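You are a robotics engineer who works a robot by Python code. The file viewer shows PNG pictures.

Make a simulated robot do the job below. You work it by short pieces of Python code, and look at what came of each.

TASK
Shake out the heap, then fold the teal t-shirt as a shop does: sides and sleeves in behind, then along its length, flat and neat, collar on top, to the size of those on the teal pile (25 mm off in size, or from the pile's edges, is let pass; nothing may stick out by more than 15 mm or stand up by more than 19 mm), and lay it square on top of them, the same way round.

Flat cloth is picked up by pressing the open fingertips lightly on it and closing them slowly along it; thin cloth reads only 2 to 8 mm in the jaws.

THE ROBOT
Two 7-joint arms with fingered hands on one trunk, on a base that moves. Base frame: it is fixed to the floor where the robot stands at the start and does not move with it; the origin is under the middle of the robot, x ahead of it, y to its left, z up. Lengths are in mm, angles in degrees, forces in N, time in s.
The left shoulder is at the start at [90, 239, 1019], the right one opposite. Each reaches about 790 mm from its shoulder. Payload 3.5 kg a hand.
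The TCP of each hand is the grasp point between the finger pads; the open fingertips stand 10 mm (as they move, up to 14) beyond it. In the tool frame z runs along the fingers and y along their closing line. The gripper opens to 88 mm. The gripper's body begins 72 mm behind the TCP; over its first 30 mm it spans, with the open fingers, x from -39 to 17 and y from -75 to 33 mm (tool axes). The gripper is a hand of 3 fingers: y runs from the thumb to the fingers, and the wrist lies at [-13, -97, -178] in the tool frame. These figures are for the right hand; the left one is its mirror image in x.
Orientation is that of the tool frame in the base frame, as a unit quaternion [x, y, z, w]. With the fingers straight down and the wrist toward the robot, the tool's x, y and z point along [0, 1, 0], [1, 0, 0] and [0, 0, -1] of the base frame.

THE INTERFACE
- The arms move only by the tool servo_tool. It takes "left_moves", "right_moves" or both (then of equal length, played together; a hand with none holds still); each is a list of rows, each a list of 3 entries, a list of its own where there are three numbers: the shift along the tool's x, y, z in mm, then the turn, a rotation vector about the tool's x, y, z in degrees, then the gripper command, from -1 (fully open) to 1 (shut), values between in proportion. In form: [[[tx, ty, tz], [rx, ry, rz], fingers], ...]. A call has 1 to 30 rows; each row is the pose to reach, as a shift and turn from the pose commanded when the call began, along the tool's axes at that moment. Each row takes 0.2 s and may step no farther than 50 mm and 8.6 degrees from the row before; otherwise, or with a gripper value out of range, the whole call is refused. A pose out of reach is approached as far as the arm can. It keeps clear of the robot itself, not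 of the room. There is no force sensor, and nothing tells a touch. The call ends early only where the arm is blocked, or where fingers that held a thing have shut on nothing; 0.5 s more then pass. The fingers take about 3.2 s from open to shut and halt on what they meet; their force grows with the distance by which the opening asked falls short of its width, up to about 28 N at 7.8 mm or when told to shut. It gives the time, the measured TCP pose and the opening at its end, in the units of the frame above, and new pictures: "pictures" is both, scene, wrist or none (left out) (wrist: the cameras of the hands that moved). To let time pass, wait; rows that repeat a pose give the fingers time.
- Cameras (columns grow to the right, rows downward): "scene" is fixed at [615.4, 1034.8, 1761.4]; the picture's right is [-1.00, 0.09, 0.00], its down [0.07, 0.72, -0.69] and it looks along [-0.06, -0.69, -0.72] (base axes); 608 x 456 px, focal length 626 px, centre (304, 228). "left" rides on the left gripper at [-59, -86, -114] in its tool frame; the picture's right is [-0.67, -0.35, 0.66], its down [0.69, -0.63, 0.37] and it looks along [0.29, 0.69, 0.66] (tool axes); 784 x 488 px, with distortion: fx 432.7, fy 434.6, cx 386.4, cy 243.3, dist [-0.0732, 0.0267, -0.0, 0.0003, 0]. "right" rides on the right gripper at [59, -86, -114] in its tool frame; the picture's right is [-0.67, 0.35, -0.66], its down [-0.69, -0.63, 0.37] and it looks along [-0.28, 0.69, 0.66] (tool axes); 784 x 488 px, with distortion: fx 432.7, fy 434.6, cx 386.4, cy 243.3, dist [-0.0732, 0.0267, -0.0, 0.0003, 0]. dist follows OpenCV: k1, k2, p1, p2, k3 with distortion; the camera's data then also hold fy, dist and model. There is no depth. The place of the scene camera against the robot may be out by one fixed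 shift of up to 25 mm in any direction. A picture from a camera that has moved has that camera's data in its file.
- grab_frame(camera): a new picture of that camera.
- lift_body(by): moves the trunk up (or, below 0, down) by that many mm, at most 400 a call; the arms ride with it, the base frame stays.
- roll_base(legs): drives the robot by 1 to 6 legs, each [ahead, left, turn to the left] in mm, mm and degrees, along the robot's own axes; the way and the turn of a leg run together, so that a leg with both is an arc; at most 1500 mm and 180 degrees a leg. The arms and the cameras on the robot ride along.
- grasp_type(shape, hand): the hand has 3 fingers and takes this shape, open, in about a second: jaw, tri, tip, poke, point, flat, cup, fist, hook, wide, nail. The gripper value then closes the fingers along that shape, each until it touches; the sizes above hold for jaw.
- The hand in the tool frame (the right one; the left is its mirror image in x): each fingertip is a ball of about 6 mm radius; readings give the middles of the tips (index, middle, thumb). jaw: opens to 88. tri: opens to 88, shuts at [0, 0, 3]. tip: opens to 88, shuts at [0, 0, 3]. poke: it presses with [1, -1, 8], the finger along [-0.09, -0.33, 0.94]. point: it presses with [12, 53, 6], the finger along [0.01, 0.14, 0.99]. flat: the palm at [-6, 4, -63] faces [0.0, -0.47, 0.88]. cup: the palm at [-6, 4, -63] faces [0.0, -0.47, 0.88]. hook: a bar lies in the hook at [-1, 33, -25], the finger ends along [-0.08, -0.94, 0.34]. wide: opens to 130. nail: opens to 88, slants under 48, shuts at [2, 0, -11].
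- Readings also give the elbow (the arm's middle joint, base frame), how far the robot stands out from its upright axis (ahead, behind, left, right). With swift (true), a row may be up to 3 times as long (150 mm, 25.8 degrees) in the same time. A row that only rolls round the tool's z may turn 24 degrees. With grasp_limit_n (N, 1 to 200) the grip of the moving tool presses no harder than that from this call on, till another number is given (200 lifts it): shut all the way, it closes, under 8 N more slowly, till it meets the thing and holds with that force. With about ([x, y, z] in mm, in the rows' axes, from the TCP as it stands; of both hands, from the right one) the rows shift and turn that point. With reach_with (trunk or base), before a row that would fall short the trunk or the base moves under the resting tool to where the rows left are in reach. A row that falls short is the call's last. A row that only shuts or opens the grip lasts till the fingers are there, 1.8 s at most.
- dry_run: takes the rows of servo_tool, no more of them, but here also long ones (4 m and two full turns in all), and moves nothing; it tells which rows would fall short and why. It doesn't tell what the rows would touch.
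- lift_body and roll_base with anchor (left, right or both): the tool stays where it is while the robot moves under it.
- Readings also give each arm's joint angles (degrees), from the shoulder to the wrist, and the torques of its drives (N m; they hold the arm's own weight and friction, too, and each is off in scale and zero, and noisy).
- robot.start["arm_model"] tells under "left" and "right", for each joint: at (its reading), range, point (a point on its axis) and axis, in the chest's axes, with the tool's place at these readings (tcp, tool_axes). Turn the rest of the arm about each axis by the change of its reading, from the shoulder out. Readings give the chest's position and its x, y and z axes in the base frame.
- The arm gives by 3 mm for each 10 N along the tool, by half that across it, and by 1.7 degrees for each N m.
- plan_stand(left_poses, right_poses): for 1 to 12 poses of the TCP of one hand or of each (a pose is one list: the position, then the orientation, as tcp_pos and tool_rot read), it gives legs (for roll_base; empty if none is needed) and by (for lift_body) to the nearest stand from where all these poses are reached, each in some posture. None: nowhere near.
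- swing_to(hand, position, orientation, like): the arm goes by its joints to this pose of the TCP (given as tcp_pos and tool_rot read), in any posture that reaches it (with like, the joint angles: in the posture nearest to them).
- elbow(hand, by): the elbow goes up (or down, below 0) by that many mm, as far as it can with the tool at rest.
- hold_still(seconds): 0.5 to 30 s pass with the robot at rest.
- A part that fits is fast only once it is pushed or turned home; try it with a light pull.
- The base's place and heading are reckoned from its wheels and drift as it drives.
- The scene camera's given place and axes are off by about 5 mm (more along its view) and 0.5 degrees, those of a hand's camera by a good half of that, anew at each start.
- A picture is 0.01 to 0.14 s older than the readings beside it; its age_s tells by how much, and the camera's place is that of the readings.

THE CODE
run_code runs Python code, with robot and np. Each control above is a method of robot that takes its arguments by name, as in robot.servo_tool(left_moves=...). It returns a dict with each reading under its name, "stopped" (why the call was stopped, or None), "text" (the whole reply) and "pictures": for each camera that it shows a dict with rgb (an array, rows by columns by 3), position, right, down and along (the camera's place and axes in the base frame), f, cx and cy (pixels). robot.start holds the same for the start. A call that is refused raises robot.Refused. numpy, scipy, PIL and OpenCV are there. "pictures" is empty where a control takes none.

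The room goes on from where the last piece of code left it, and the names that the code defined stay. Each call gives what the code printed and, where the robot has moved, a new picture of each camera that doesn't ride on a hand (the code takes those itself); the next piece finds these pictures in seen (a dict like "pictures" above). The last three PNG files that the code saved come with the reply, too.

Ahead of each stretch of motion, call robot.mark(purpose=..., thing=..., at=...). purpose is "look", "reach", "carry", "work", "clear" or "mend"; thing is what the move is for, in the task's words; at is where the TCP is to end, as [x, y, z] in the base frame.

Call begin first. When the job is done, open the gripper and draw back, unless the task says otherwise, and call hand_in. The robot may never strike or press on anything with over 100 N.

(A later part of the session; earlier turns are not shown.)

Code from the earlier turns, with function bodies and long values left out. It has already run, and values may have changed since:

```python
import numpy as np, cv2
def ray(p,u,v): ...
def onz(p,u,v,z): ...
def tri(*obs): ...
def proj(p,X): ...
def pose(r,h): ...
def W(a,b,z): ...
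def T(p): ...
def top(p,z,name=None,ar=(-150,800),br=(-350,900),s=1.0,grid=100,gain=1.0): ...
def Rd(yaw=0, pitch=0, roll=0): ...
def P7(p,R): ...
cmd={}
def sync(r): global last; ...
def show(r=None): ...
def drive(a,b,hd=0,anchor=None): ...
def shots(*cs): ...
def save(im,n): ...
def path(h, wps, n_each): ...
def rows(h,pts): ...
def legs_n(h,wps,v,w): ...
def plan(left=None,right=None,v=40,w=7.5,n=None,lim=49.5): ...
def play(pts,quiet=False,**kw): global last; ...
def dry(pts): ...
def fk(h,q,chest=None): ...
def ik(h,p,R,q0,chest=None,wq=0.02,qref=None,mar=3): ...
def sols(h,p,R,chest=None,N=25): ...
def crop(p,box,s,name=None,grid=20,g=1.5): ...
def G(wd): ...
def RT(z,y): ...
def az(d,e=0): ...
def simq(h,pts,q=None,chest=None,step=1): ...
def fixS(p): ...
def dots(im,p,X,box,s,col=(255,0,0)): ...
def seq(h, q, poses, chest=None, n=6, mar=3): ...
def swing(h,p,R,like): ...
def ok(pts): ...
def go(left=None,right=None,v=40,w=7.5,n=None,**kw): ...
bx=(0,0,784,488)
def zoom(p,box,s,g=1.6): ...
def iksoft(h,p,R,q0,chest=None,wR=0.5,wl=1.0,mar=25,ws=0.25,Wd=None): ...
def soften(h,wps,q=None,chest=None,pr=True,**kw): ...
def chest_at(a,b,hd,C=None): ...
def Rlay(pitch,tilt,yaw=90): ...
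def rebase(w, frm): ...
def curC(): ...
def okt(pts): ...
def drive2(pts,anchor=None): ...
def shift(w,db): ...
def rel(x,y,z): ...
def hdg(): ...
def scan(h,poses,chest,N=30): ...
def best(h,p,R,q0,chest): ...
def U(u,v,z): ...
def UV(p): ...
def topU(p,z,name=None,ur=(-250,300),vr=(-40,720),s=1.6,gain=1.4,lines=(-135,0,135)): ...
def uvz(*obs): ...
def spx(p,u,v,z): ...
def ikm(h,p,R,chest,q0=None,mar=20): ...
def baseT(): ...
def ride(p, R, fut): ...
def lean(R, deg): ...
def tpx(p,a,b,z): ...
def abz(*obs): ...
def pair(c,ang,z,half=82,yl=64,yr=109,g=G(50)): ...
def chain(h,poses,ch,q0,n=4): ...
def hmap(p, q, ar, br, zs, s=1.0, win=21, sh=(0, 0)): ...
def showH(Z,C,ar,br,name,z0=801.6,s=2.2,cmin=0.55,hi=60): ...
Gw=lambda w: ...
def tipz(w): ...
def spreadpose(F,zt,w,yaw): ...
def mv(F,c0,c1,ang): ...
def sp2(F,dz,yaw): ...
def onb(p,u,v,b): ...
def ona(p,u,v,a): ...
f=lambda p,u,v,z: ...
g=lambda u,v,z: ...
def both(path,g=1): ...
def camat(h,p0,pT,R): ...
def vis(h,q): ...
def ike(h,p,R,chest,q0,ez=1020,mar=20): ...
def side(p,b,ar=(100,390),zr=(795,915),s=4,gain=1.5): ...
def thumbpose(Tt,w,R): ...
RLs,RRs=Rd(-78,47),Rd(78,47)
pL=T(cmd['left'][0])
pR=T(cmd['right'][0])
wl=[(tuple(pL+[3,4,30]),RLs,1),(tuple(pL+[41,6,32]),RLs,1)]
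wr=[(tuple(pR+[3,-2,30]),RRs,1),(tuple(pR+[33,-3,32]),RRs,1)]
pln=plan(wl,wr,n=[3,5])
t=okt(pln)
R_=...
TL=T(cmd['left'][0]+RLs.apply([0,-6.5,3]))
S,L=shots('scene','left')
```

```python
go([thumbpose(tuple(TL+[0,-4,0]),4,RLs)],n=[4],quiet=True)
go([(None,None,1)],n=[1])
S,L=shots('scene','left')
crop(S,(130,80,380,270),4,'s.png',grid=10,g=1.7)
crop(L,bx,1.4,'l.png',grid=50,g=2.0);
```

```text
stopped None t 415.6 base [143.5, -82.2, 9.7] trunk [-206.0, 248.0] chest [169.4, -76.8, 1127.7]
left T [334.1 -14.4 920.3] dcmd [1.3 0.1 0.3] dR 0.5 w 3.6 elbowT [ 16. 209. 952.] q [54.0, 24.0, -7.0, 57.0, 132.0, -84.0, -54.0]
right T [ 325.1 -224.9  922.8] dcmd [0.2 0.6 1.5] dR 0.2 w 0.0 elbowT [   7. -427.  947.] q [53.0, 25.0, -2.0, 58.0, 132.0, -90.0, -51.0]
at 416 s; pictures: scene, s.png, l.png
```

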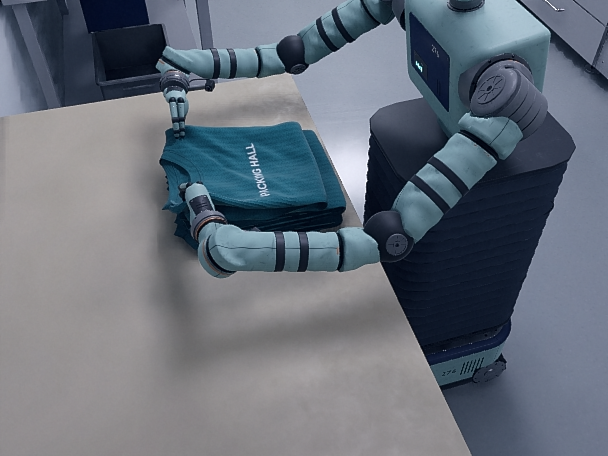

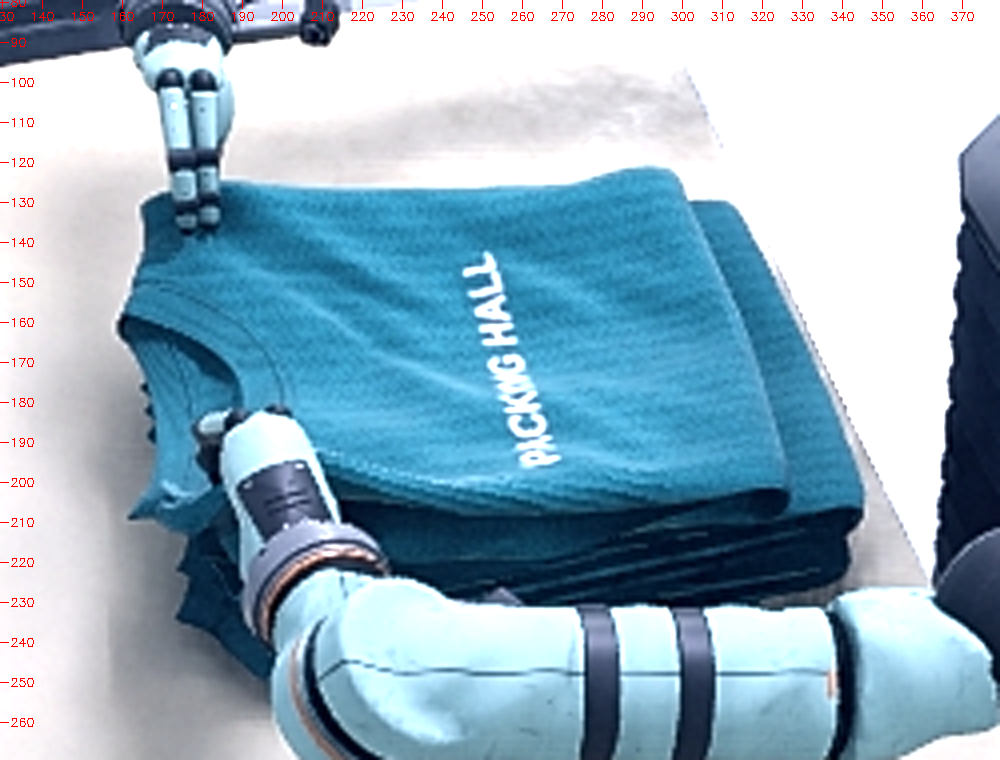

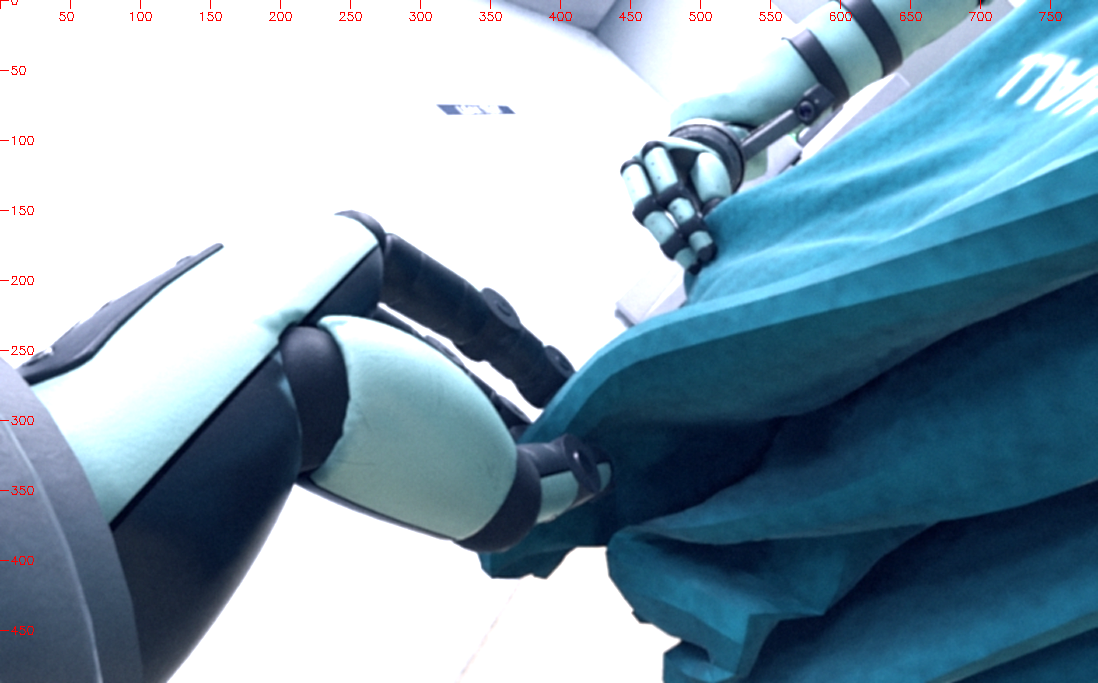

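```python
go_=lambda u,v,z:(np.array(g(u,v,z))-[12,22]).tolist()
print('hem left tip',go_(162,208.5,862),go_(175,213,866),go_(183,203,885))
print('fold left',go_(326.5,204,868),'fold right',go_(300,124,882),'fold mid',go_(314,162,874))
print('right neck tip',go_(159,160,895),'back neckline',go_(168,185,885))
top(S,875,'s.png',ar=(0,460),br=(-290,90),s=2.3,grid=50,gain=1.6)
save(side(L,0,ar=(150,440),zr=(815,935),gain=2.2),'l.png')
```

```text
hem left tip [392.0, -68.0] [368.0, -44.0] [349.0, -48.0]
fold left [66.0, 15.0] fold right [53.0, -242.0] fold mid [56.0, -113.0]
right neck tip [380.0, -183.0] back neckline [371.0, -110.0]
at 416 s; pictures: s.png, l.png
```

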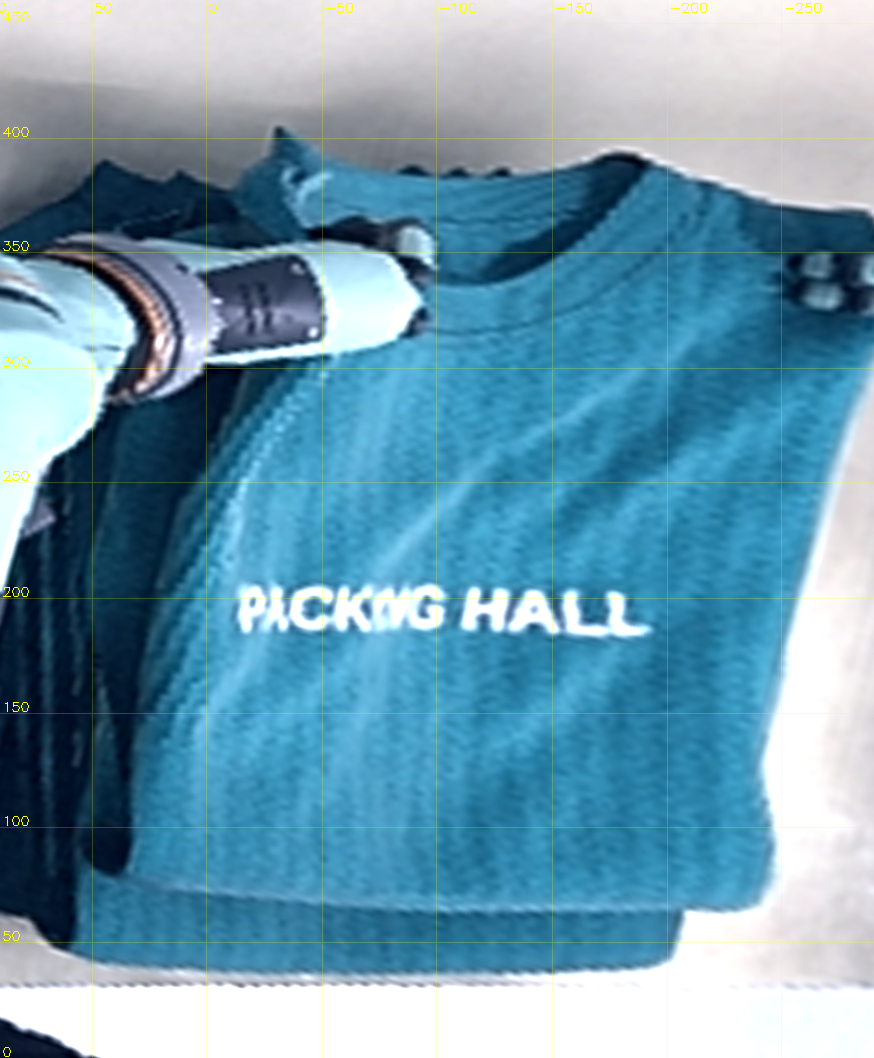

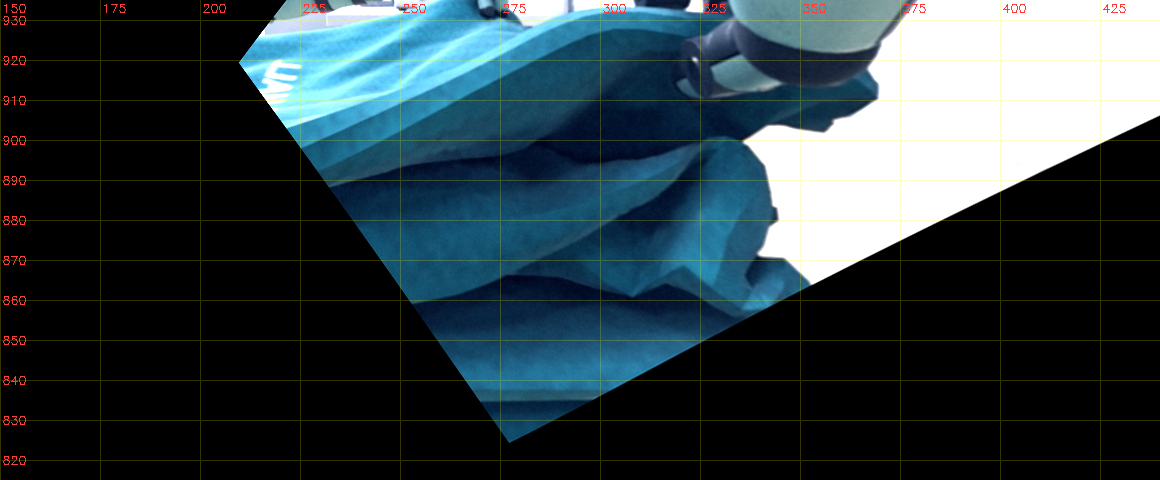

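```python
Ss=[shots('scene')[0] for i in range(4)]
Sa=dict(Ss[0]);Sa['rgb']=np.mean([s['rgb'] for s in Ss],0).astype(np.uint8)
crop(Sa,(150,145,225,240),11,'s.png',grid=10,g=2.2)
crop(L,(300,300,640,488),3.4,'l.png',grid=20,g=2.6)
R_=shots('right')[0];crop(R_,(150,200,500,488),3,'r.png',grid=20,g=1.7);
```

```text
at 416 s; pictures: s.png, l.png, r.png
```

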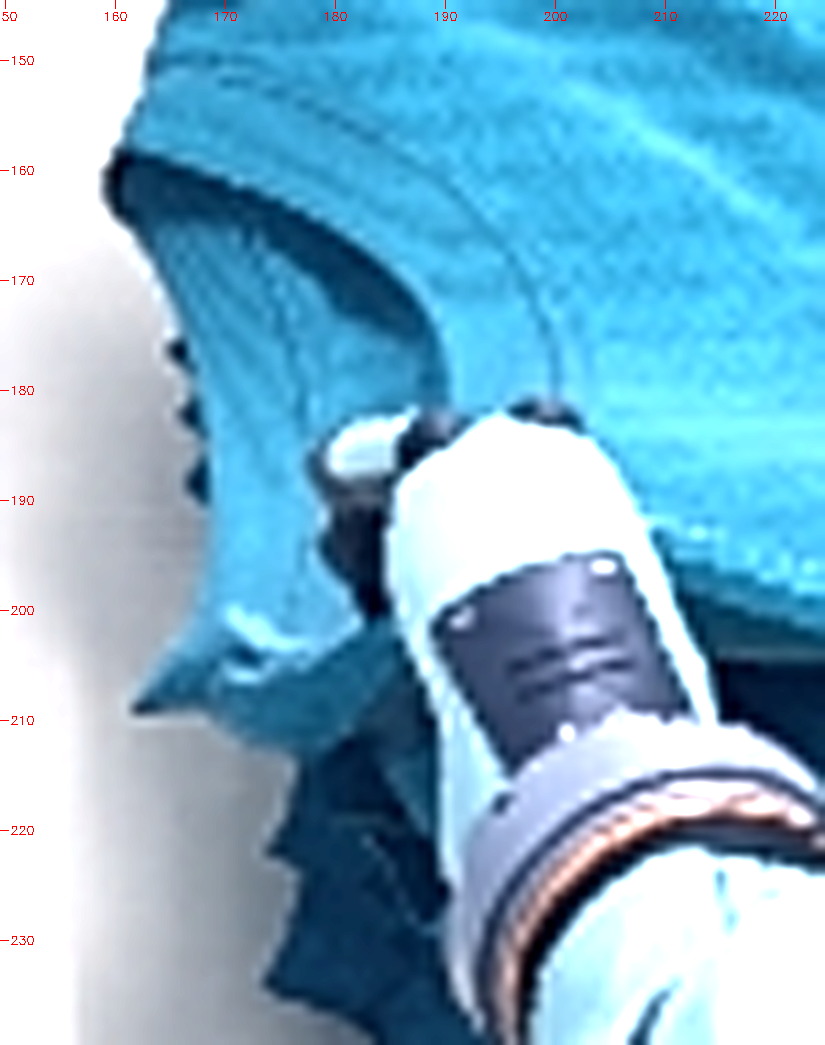

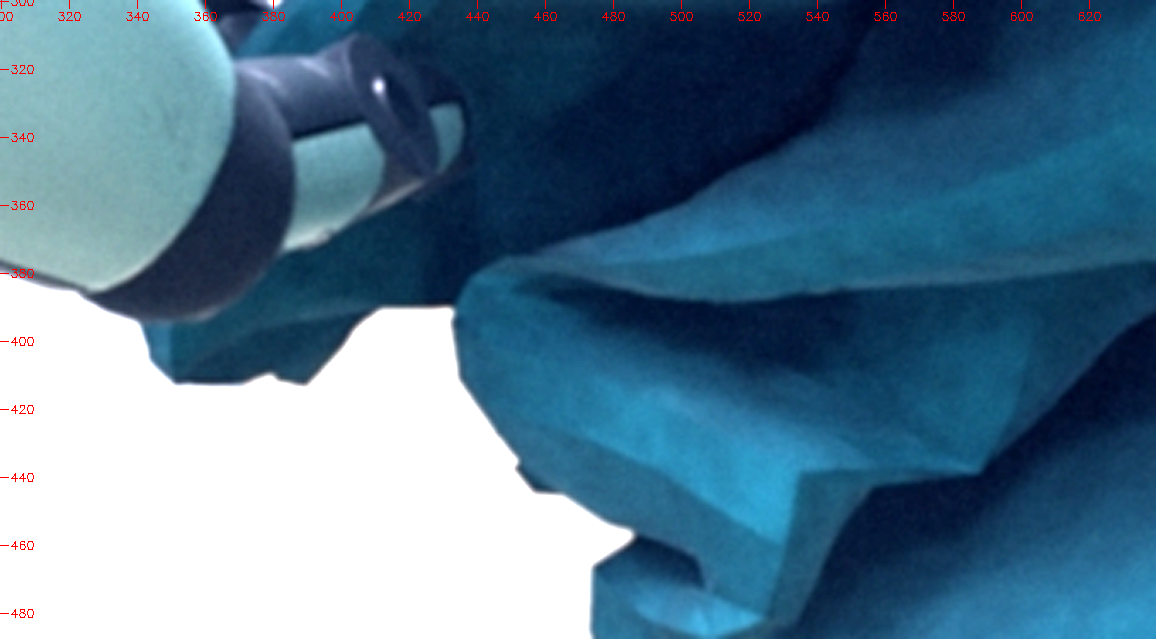

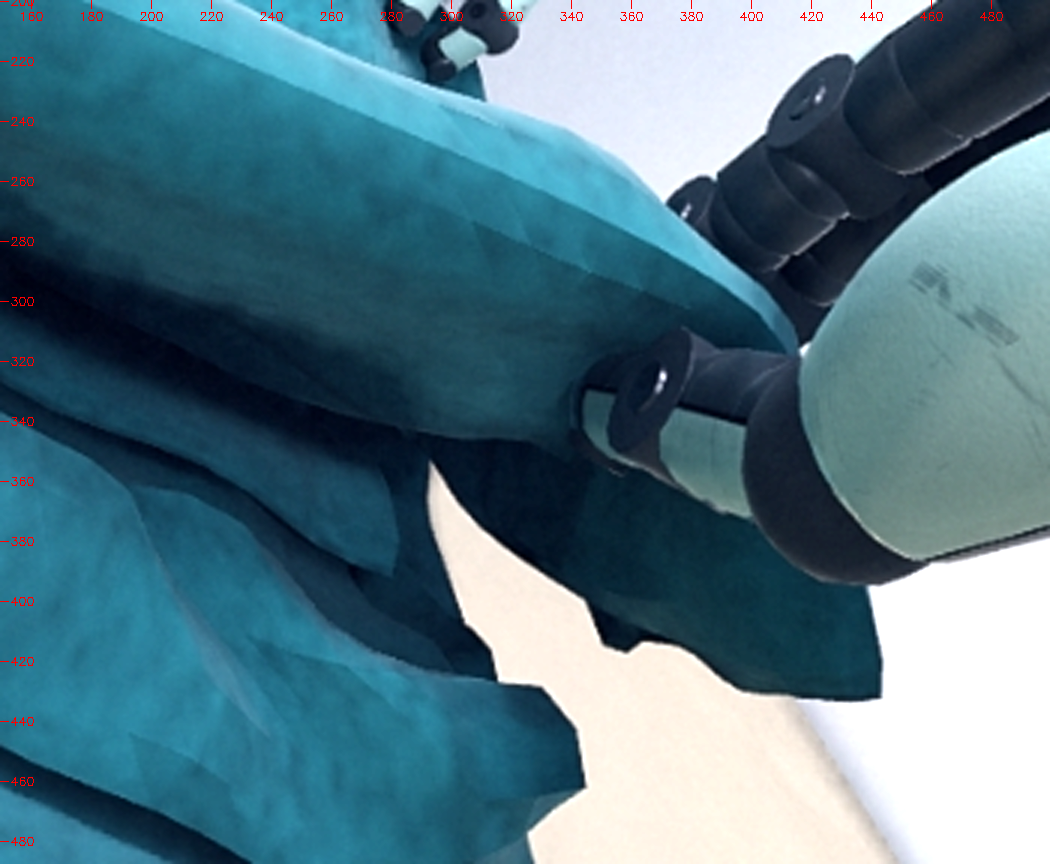

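```python
a=top(L,862,None,ar=(150,420),br=(-120,60),s=3,grid=50,gain=2.3)
b=top(R_,862,None,ar=(150,420),br=(-320,-140),s=3,grid=50,gain=1.5)
save(np.hstack([a,b]),'l.png')
crop(R_,bx,1.4,'r.png',grid=50,g=1.5)
crop(Sa,(215,175,355,245),8,'s.png',grid=10,g=2.8);
```

```text
at 416 s; pictures: l.png, r.png, s.png
```

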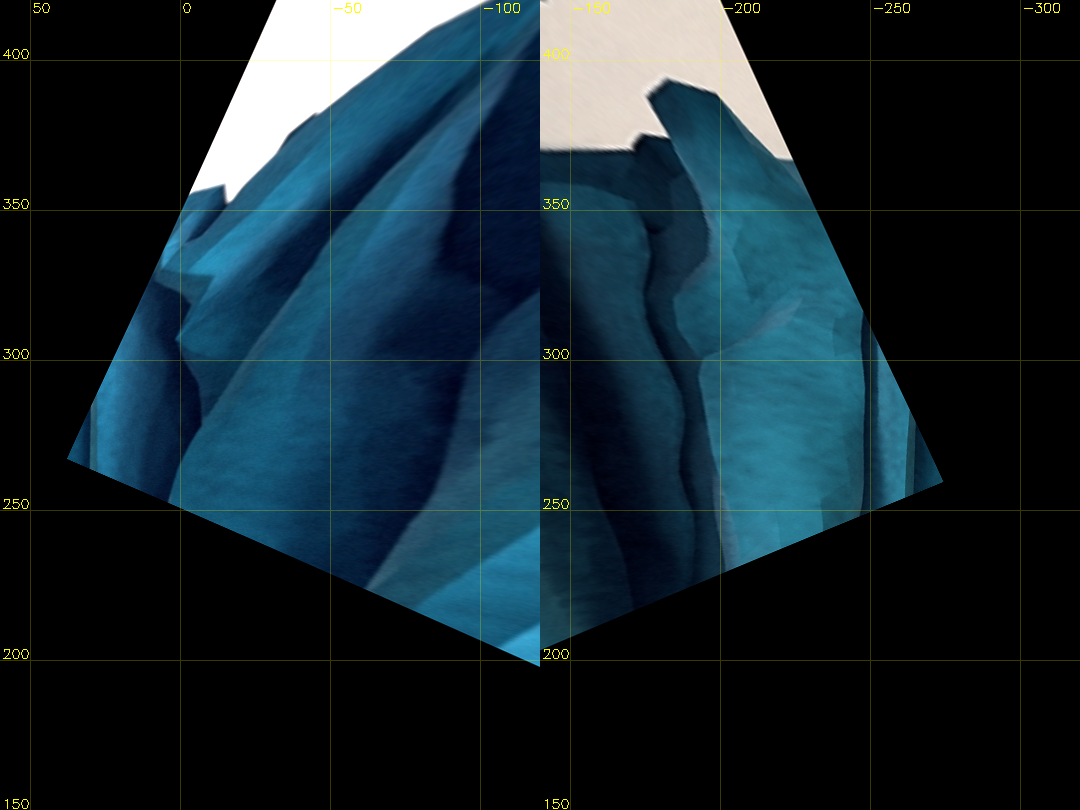

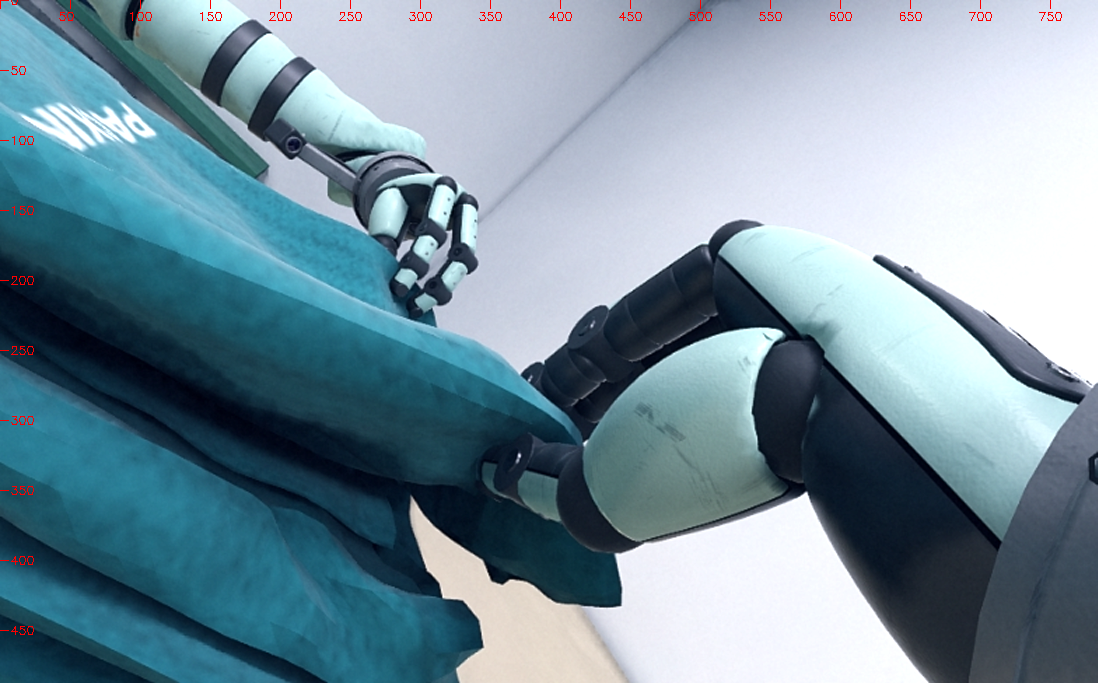

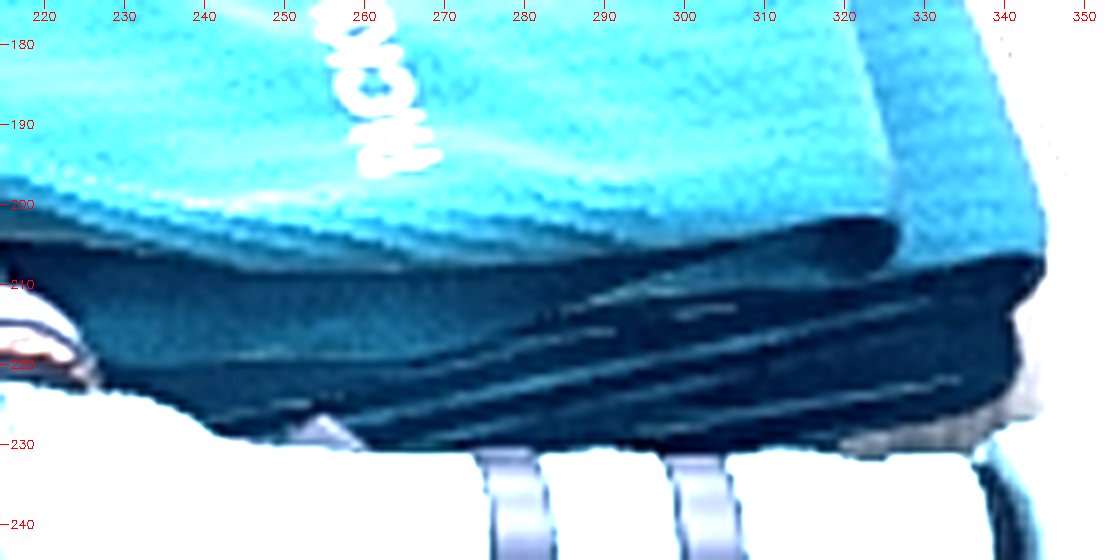

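```python
Lh0=shots('left')[0]
pL=T(cmd['left'][0]);pR=T(cmd['right'][0])
wl=[(tuple(pL+[32,4,2]),RLs,1)];wr=[(tuple(pR+[12,0,0]),RRs,1)]
pln=plan(wl,wr,n=[5]);t=okt(pln);print(t)
if t=='OK':
    play(pln)
    S,L,R_=shots('scene','left','right')
    crop(S,(130,80,380,270),4,'s.png',grid=10,g=1.7)
    crop(L,(400,240,784,488),3,'l.png',grid=20,g=2.6)
    print('fold left',go_(326.5,204,868))
```

```text
OK
stopped None t 417.1 base [143.5, -82.2, 9.7] trunk [-206.0, 248.0] chest [169.9, -76.9, 1127.7]
left T [366.9 -11.1 923.1] dcmd [ 2.2 -0.5  1.1] dR 0.4 w 0.6 elbowT [ 47. 187. 991.] q [64.0, 23.0, -6.0, 39.0, 134.0, -90.0, -60.0]
right T [ 337.7 -224.8  922.4] dcmd [0.8 0.8 1.1] dR 0.2 w 0.0 elbowT [  18. -421.  959.] q [56.0, 24.0, -2.0, 53.0, 132.0, -91.0, -53.0]
fold left [66.0, 15.0]
at 419 s; pictures: scene, s.png, l.png
```

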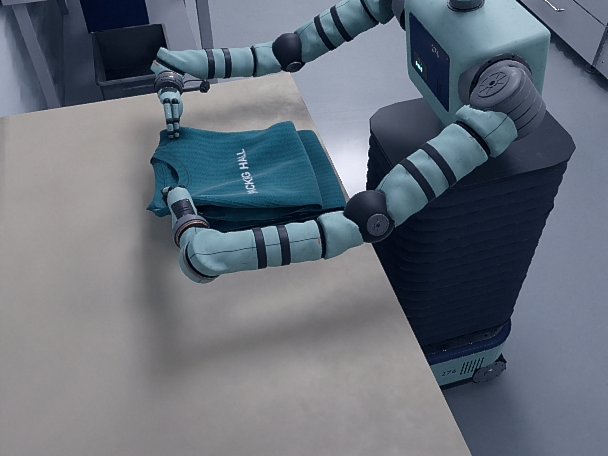

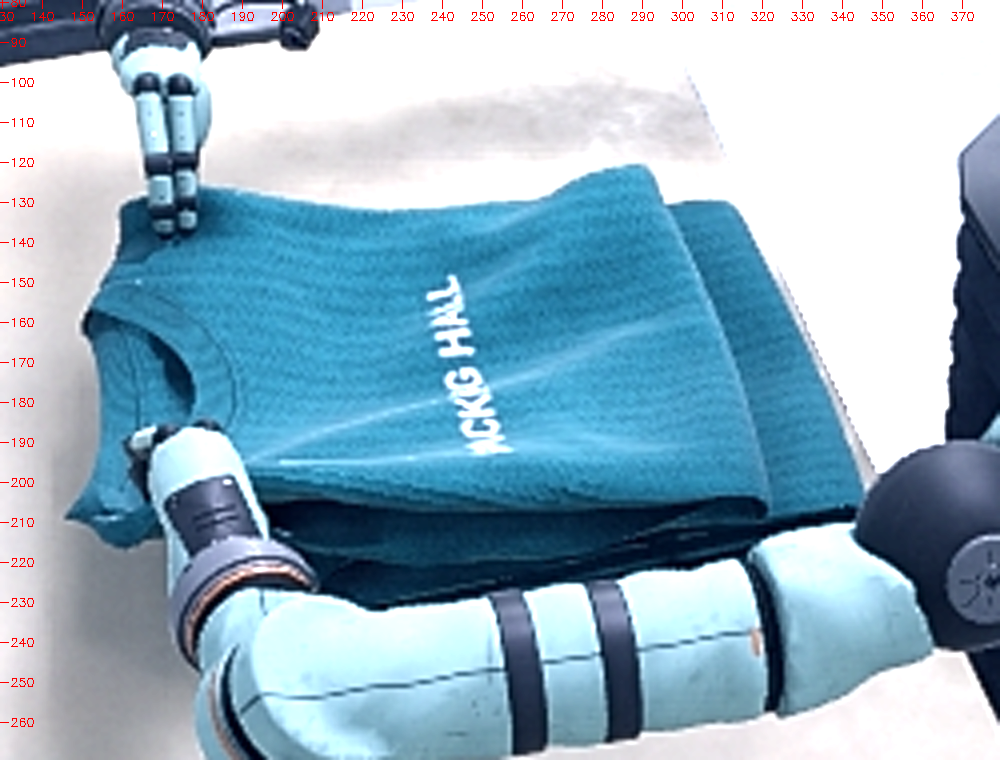

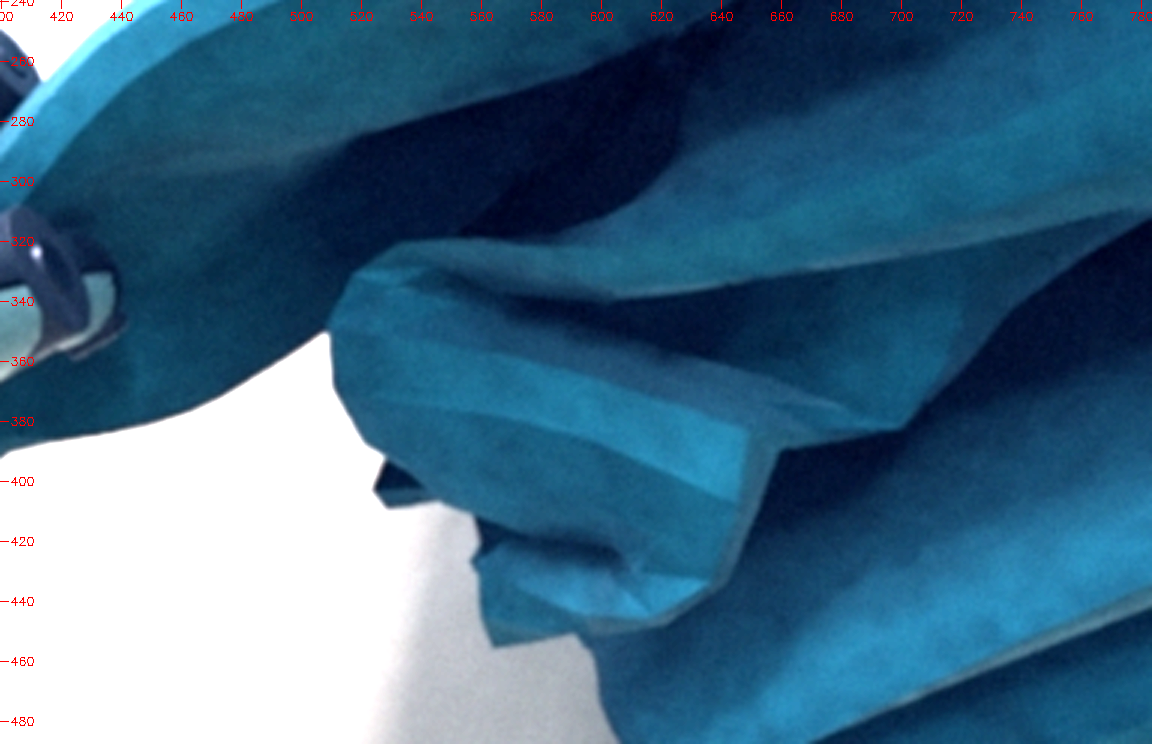

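```python
for nm,p,q in [('ridge end',(533,438),(648,383)),('side kink',(587,439),(700,383)),('low corner',(526,482),(640,433)),('hem tip',(474,467),(557,427)),('apex',(440,381),(520,330)),('apex2',(433,392),(510,348))]:
    print(nm,abz((Lh0,*p),(L,*q)))
print('fold left',go_(321,206,868),'fold right',go_(293,123,882),'mid',go_(308,163,874),'L tip',go_(145.5,209,900),'R tip',go_(150,160,895),'neckline',go_(155,185,890))
```

```text
ridge end ([312.0, 14.0, 877.0], [0.7, 0.7])
side kink ([305.0, 5.0, 864.0], [0.3, 0.3])
low corner ([321.0, 19.0, 870.0], [0.7, 0.7])
hem tip ([348.0, -2.0, 869.0], [0.5, 0.5])
apex ([336.0, -6.0, 898.0], [0.2, 0.2])
apex2 ([344.0, -10.0, 895.0], [0.8, 0.8])
fold left [79.0, 17.0] fold right [67.0, -250.0] mid [70.0, -113.0] L tip [422.0, -35.0] R tip [399.0, -188.0] neckline [397.0, -112.0]
at 419 s; pictures: none, as the robot has not moved
```

```python
def tp(Tt,R): return (tuple(T(W(*Tt)-R.apply([0,-6.5,3]))),R,1)
print(T(cmd['left'][0]+RLs.apply([0,-6.5,3])).round())
pR=T(cmd['right'][0])
wl=[tp((320,-11,914),RLs),tp((314,-11,886),RLs),tp((340,-9,876),RLs),tp((368,-7,875),RLs),tp((365,-7,905),RLs)]
wr=[(tuple(pR+[-6,0,-4]),RRs,1),(tuple(pR+[-8,1,-14]),RRs,1),(tuple(pR+[-2,2,-20]),RRs,1),(tuple(pR+[1,2,-20]),RRs,1),(tuple(pR+[1,0,-10]),RRs,1)]
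pln=plan(wl,wr,n=[3,2,3,3,2]);t=okt(pln);print(t)
if t=='OK':
    play(pln)
    S,L,R_=shots('scene','left','right')
    crop(S,(130,80,380,270),4,'s.png',grid=10,g=1.7)
    crop(L,(400,240,784,488),3,'l.png',grid=20,g=2.6)
```

```text
[364.  -8. 915.]
OK
stopped None t 425.4 base [143.5, -82.1, 9.7] trunk [-206.0, 248.0] chest [169.3, -76.8, 1128.2]
left T [368.2  -9.2 913. ] dcmd [2.7 0.4 1.2] dR 0.5 w 0.6 elbowT [ 48. 182. 994.] q [64.0, 22.0, -3.0, 35.0, 133.0, -91.0, -62.0]
right T [ 338.3 -224.8  912.5] dcmd [0.4 0.7 1.2] dR 0.1 w 0.0 elbowT [  19. -418.  959.] q [56.0, 24.0, -2.0, 50.0, 132.0, -92.0, -55.0]
at 426 s; pictures: scene, s.png, l.png
```

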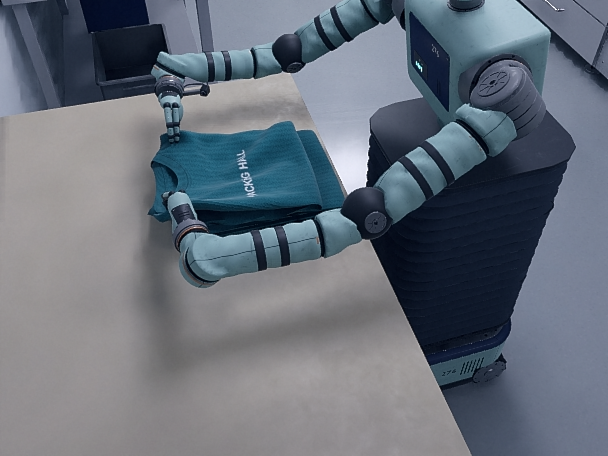

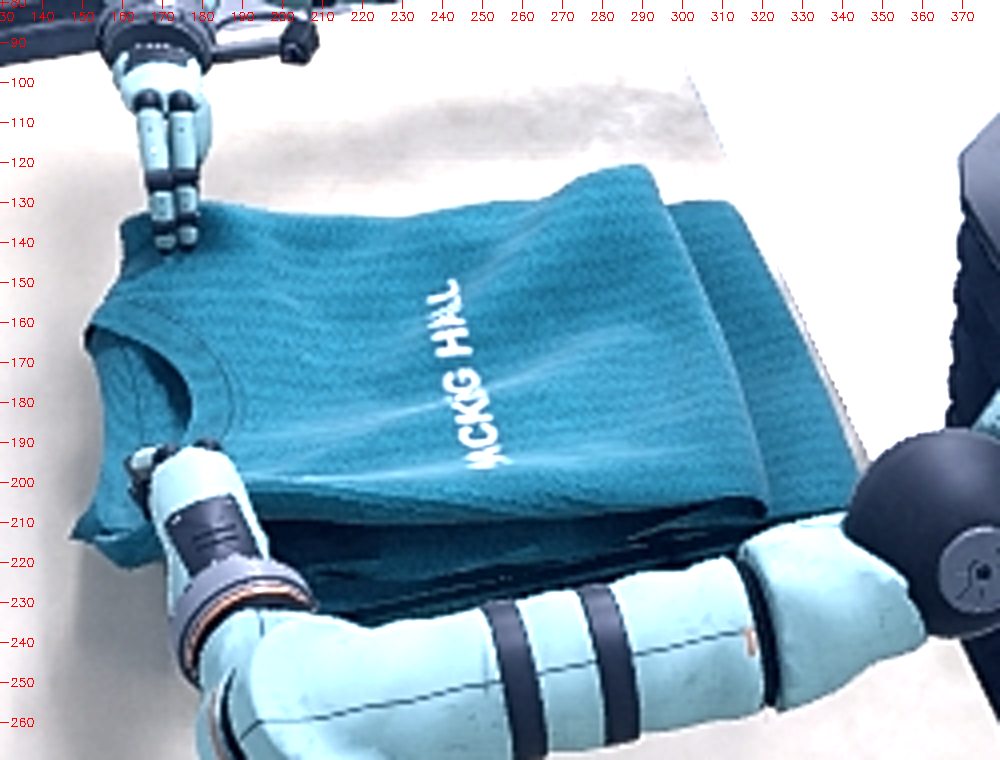

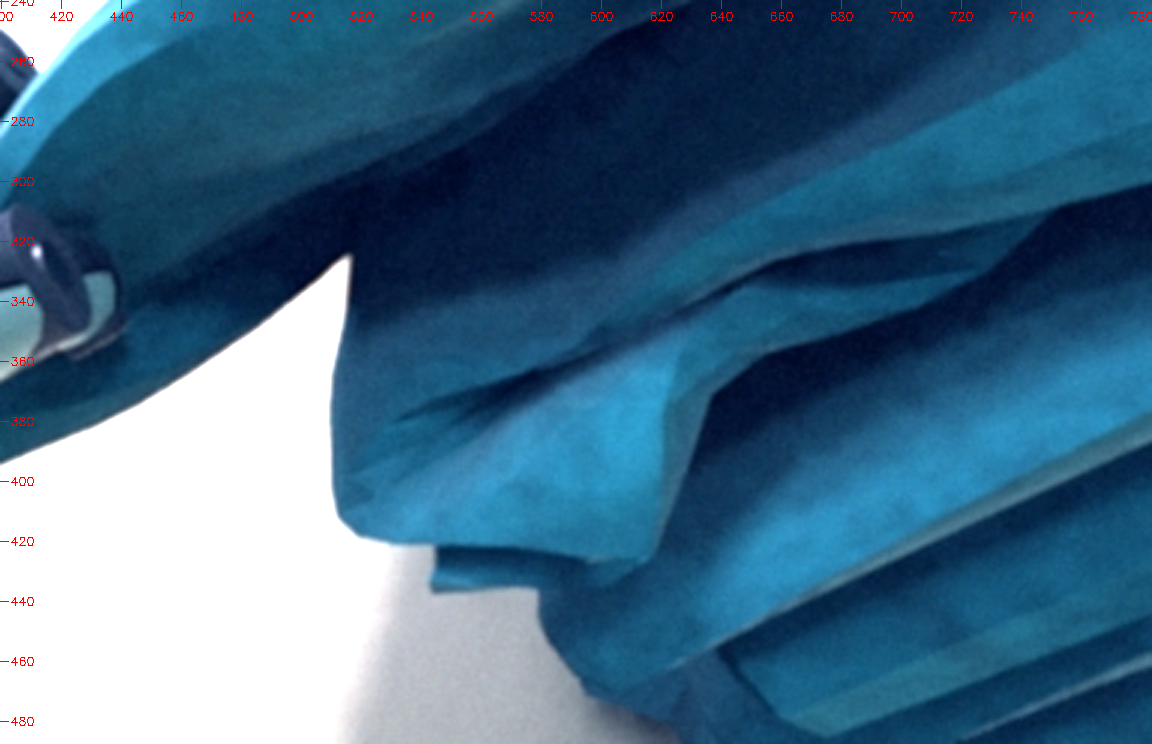

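```python
import inspect
S,L,R_=shots('scene','left','right')
crop(S,(150,60,420,300),4,'s.png',g=1.3)
save(np.clip(L['rgb']*1.3,0,255).astype(np.uint8),'l.png');save(np.clip(R_['rgb']*1.3,0,255).astype(np.uint8),'r.png')
show()
```

```text
stopped None t 425.4 base [143.5, -82.1, 9.7] trunk [-206.0, 248.0] chest [169.3, -76.8, 1128.2]
left T [368.2  -9.2 913. ] dcmd [2.7 0.4 1.2] dR 0.5 w 0.6 elbowT [ 48. 182. 994.] q [64.0, 22.0, -3.0, 35.0, 133.0, -91.0, -62.0]
right T [ 338.3 -224.8  912.5] dcmd [0.4 0.7 1.2] dR 0.1 w 0.0 elbowT [  19. -418.  959.] q [56.0, 24.0, -2.0, 50.0, 132.0, -92.0, -55.0]
at 426 s; pictures: s.png, l.png, r.png
```

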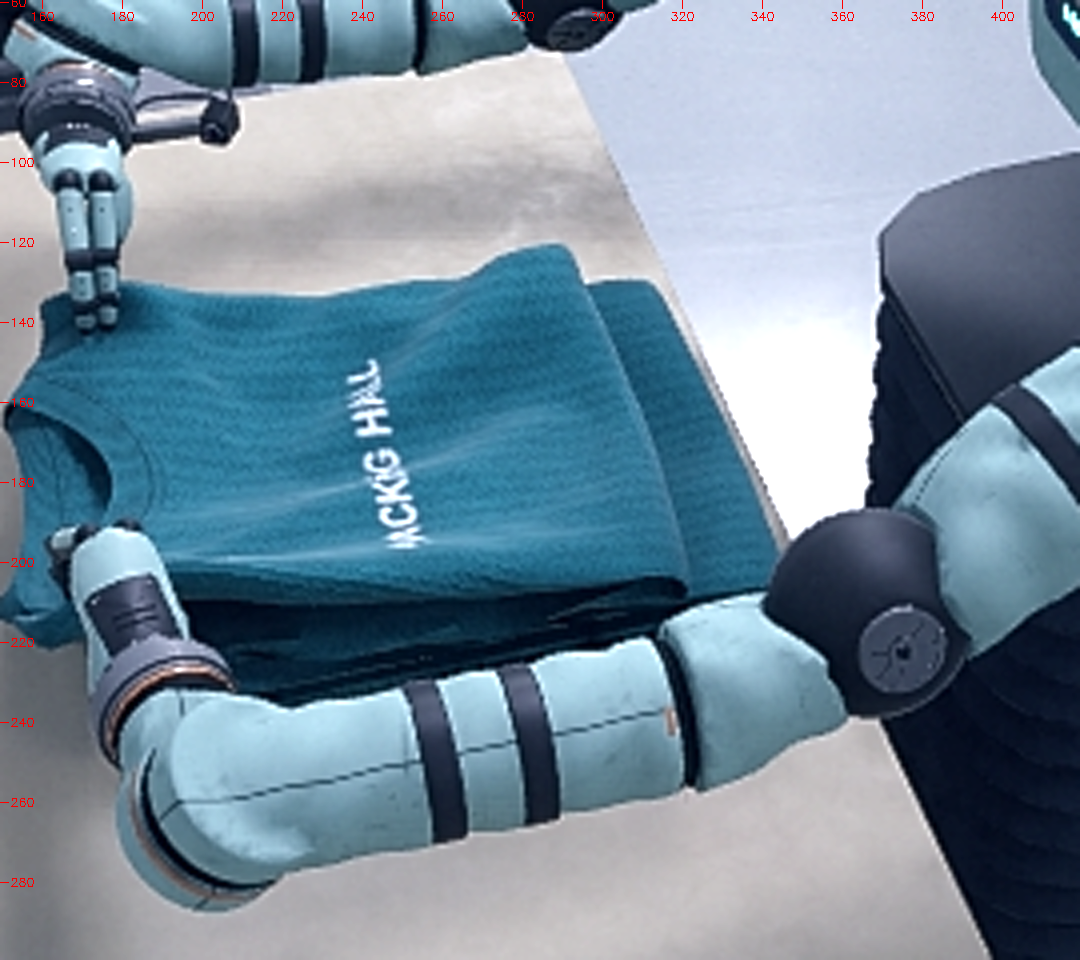

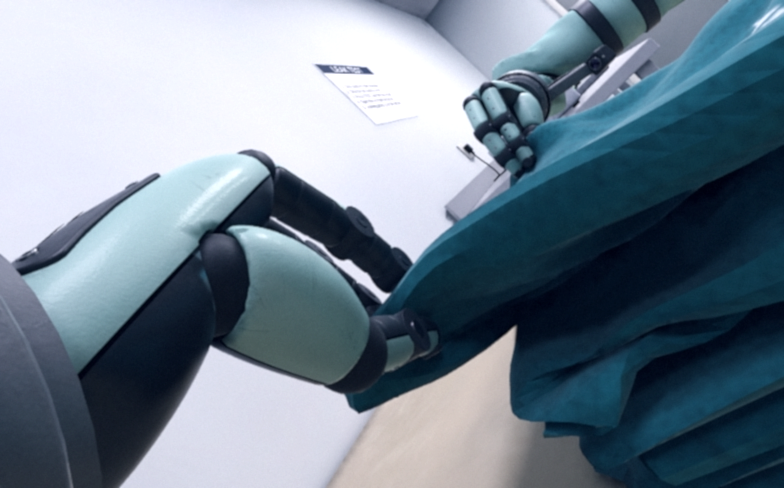

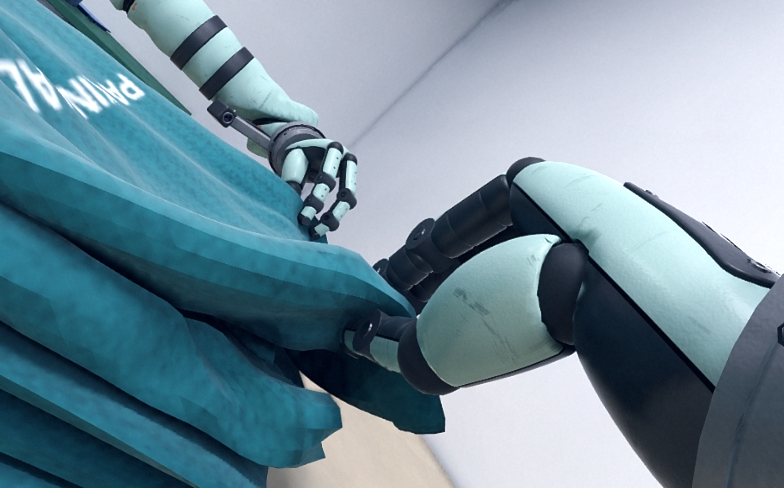

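```python
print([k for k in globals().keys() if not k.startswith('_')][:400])
top(S,895,'t.png',ar=(-20,480),br=(-280,120),s=2.2,grid=50,gain=1.4)
a=side(L,10,ar=(230,450),zr=(830,950),s=4,gain=2.2);b=side(R_,-245,ar=(230,450),zr=(830,950),s=4,gain=1.6)
save(np.vstack([a,b]),'sd.png')
```

```text
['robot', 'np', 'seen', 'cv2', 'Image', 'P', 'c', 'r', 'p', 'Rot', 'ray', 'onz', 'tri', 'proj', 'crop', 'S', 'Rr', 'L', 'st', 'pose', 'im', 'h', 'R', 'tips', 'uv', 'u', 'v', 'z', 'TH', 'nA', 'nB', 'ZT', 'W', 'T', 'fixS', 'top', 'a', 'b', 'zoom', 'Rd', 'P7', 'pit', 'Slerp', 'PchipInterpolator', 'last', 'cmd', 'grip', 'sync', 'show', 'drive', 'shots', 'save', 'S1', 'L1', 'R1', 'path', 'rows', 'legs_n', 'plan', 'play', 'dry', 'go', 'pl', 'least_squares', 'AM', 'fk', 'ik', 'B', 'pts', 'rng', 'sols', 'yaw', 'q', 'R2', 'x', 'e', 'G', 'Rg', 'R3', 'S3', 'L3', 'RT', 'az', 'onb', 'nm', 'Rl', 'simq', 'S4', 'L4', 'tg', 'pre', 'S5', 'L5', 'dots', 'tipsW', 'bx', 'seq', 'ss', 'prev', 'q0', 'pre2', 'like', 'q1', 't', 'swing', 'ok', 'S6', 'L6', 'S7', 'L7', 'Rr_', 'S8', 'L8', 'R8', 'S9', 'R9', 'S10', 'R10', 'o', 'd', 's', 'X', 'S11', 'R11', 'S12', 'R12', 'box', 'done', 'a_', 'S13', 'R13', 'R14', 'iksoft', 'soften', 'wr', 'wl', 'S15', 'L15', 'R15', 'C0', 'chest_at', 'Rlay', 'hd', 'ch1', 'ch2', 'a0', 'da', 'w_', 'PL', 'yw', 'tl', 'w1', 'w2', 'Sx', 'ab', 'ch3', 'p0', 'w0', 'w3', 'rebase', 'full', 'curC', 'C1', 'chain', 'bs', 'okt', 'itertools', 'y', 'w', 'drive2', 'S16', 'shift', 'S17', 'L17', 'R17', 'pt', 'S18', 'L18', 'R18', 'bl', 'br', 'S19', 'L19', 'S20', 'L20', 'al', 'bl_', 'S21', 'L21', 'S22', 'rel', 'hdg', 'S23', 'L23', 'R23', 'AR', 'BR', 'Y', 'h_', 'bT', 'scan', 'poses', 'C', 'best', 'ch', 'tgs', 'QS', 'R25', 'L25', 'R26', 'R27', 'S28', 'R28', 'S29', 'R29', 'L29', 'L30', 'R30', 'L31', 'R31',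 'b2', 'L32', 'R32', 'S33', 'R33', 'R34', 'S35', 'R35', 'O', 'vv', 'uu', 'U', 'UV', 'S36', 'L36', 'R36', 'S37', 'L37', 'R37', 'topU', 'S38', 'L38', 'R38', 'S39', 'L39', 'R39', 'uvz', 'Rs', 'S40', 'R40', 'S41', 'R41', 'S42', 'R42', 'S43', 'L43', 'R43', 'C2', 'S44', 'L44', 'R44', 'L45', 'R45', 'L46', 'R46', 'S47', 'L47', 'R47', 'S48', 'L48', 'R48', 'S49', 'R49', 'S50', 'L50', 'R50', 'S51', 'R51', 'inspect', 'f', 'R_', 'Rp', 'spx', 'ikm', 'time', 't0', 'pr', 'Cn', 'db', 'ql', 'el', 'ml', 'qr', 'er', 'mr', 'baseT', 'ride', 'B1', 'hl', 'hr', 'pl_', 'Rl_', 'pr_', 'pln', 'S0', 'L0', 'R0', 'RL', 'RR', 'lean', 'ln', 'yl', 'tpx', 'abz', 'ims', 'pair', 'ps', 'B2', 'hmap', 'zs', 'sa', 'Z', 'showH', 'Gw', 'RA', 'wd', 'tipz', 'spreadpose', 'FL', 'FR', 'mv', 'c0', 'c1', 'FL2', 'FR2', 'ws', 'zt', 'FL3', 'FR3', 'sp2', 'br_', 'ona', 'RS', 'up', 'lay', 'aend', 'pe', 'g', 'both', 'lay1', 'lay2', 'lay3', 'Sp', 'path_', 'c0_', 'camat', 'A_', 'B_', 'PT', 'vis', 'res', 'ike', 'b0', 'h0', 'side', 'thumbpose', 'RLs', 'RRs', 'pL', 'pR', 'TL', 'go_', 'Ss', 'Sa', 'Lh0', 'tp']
at 426 s; pictures: t.png, sd.png
```

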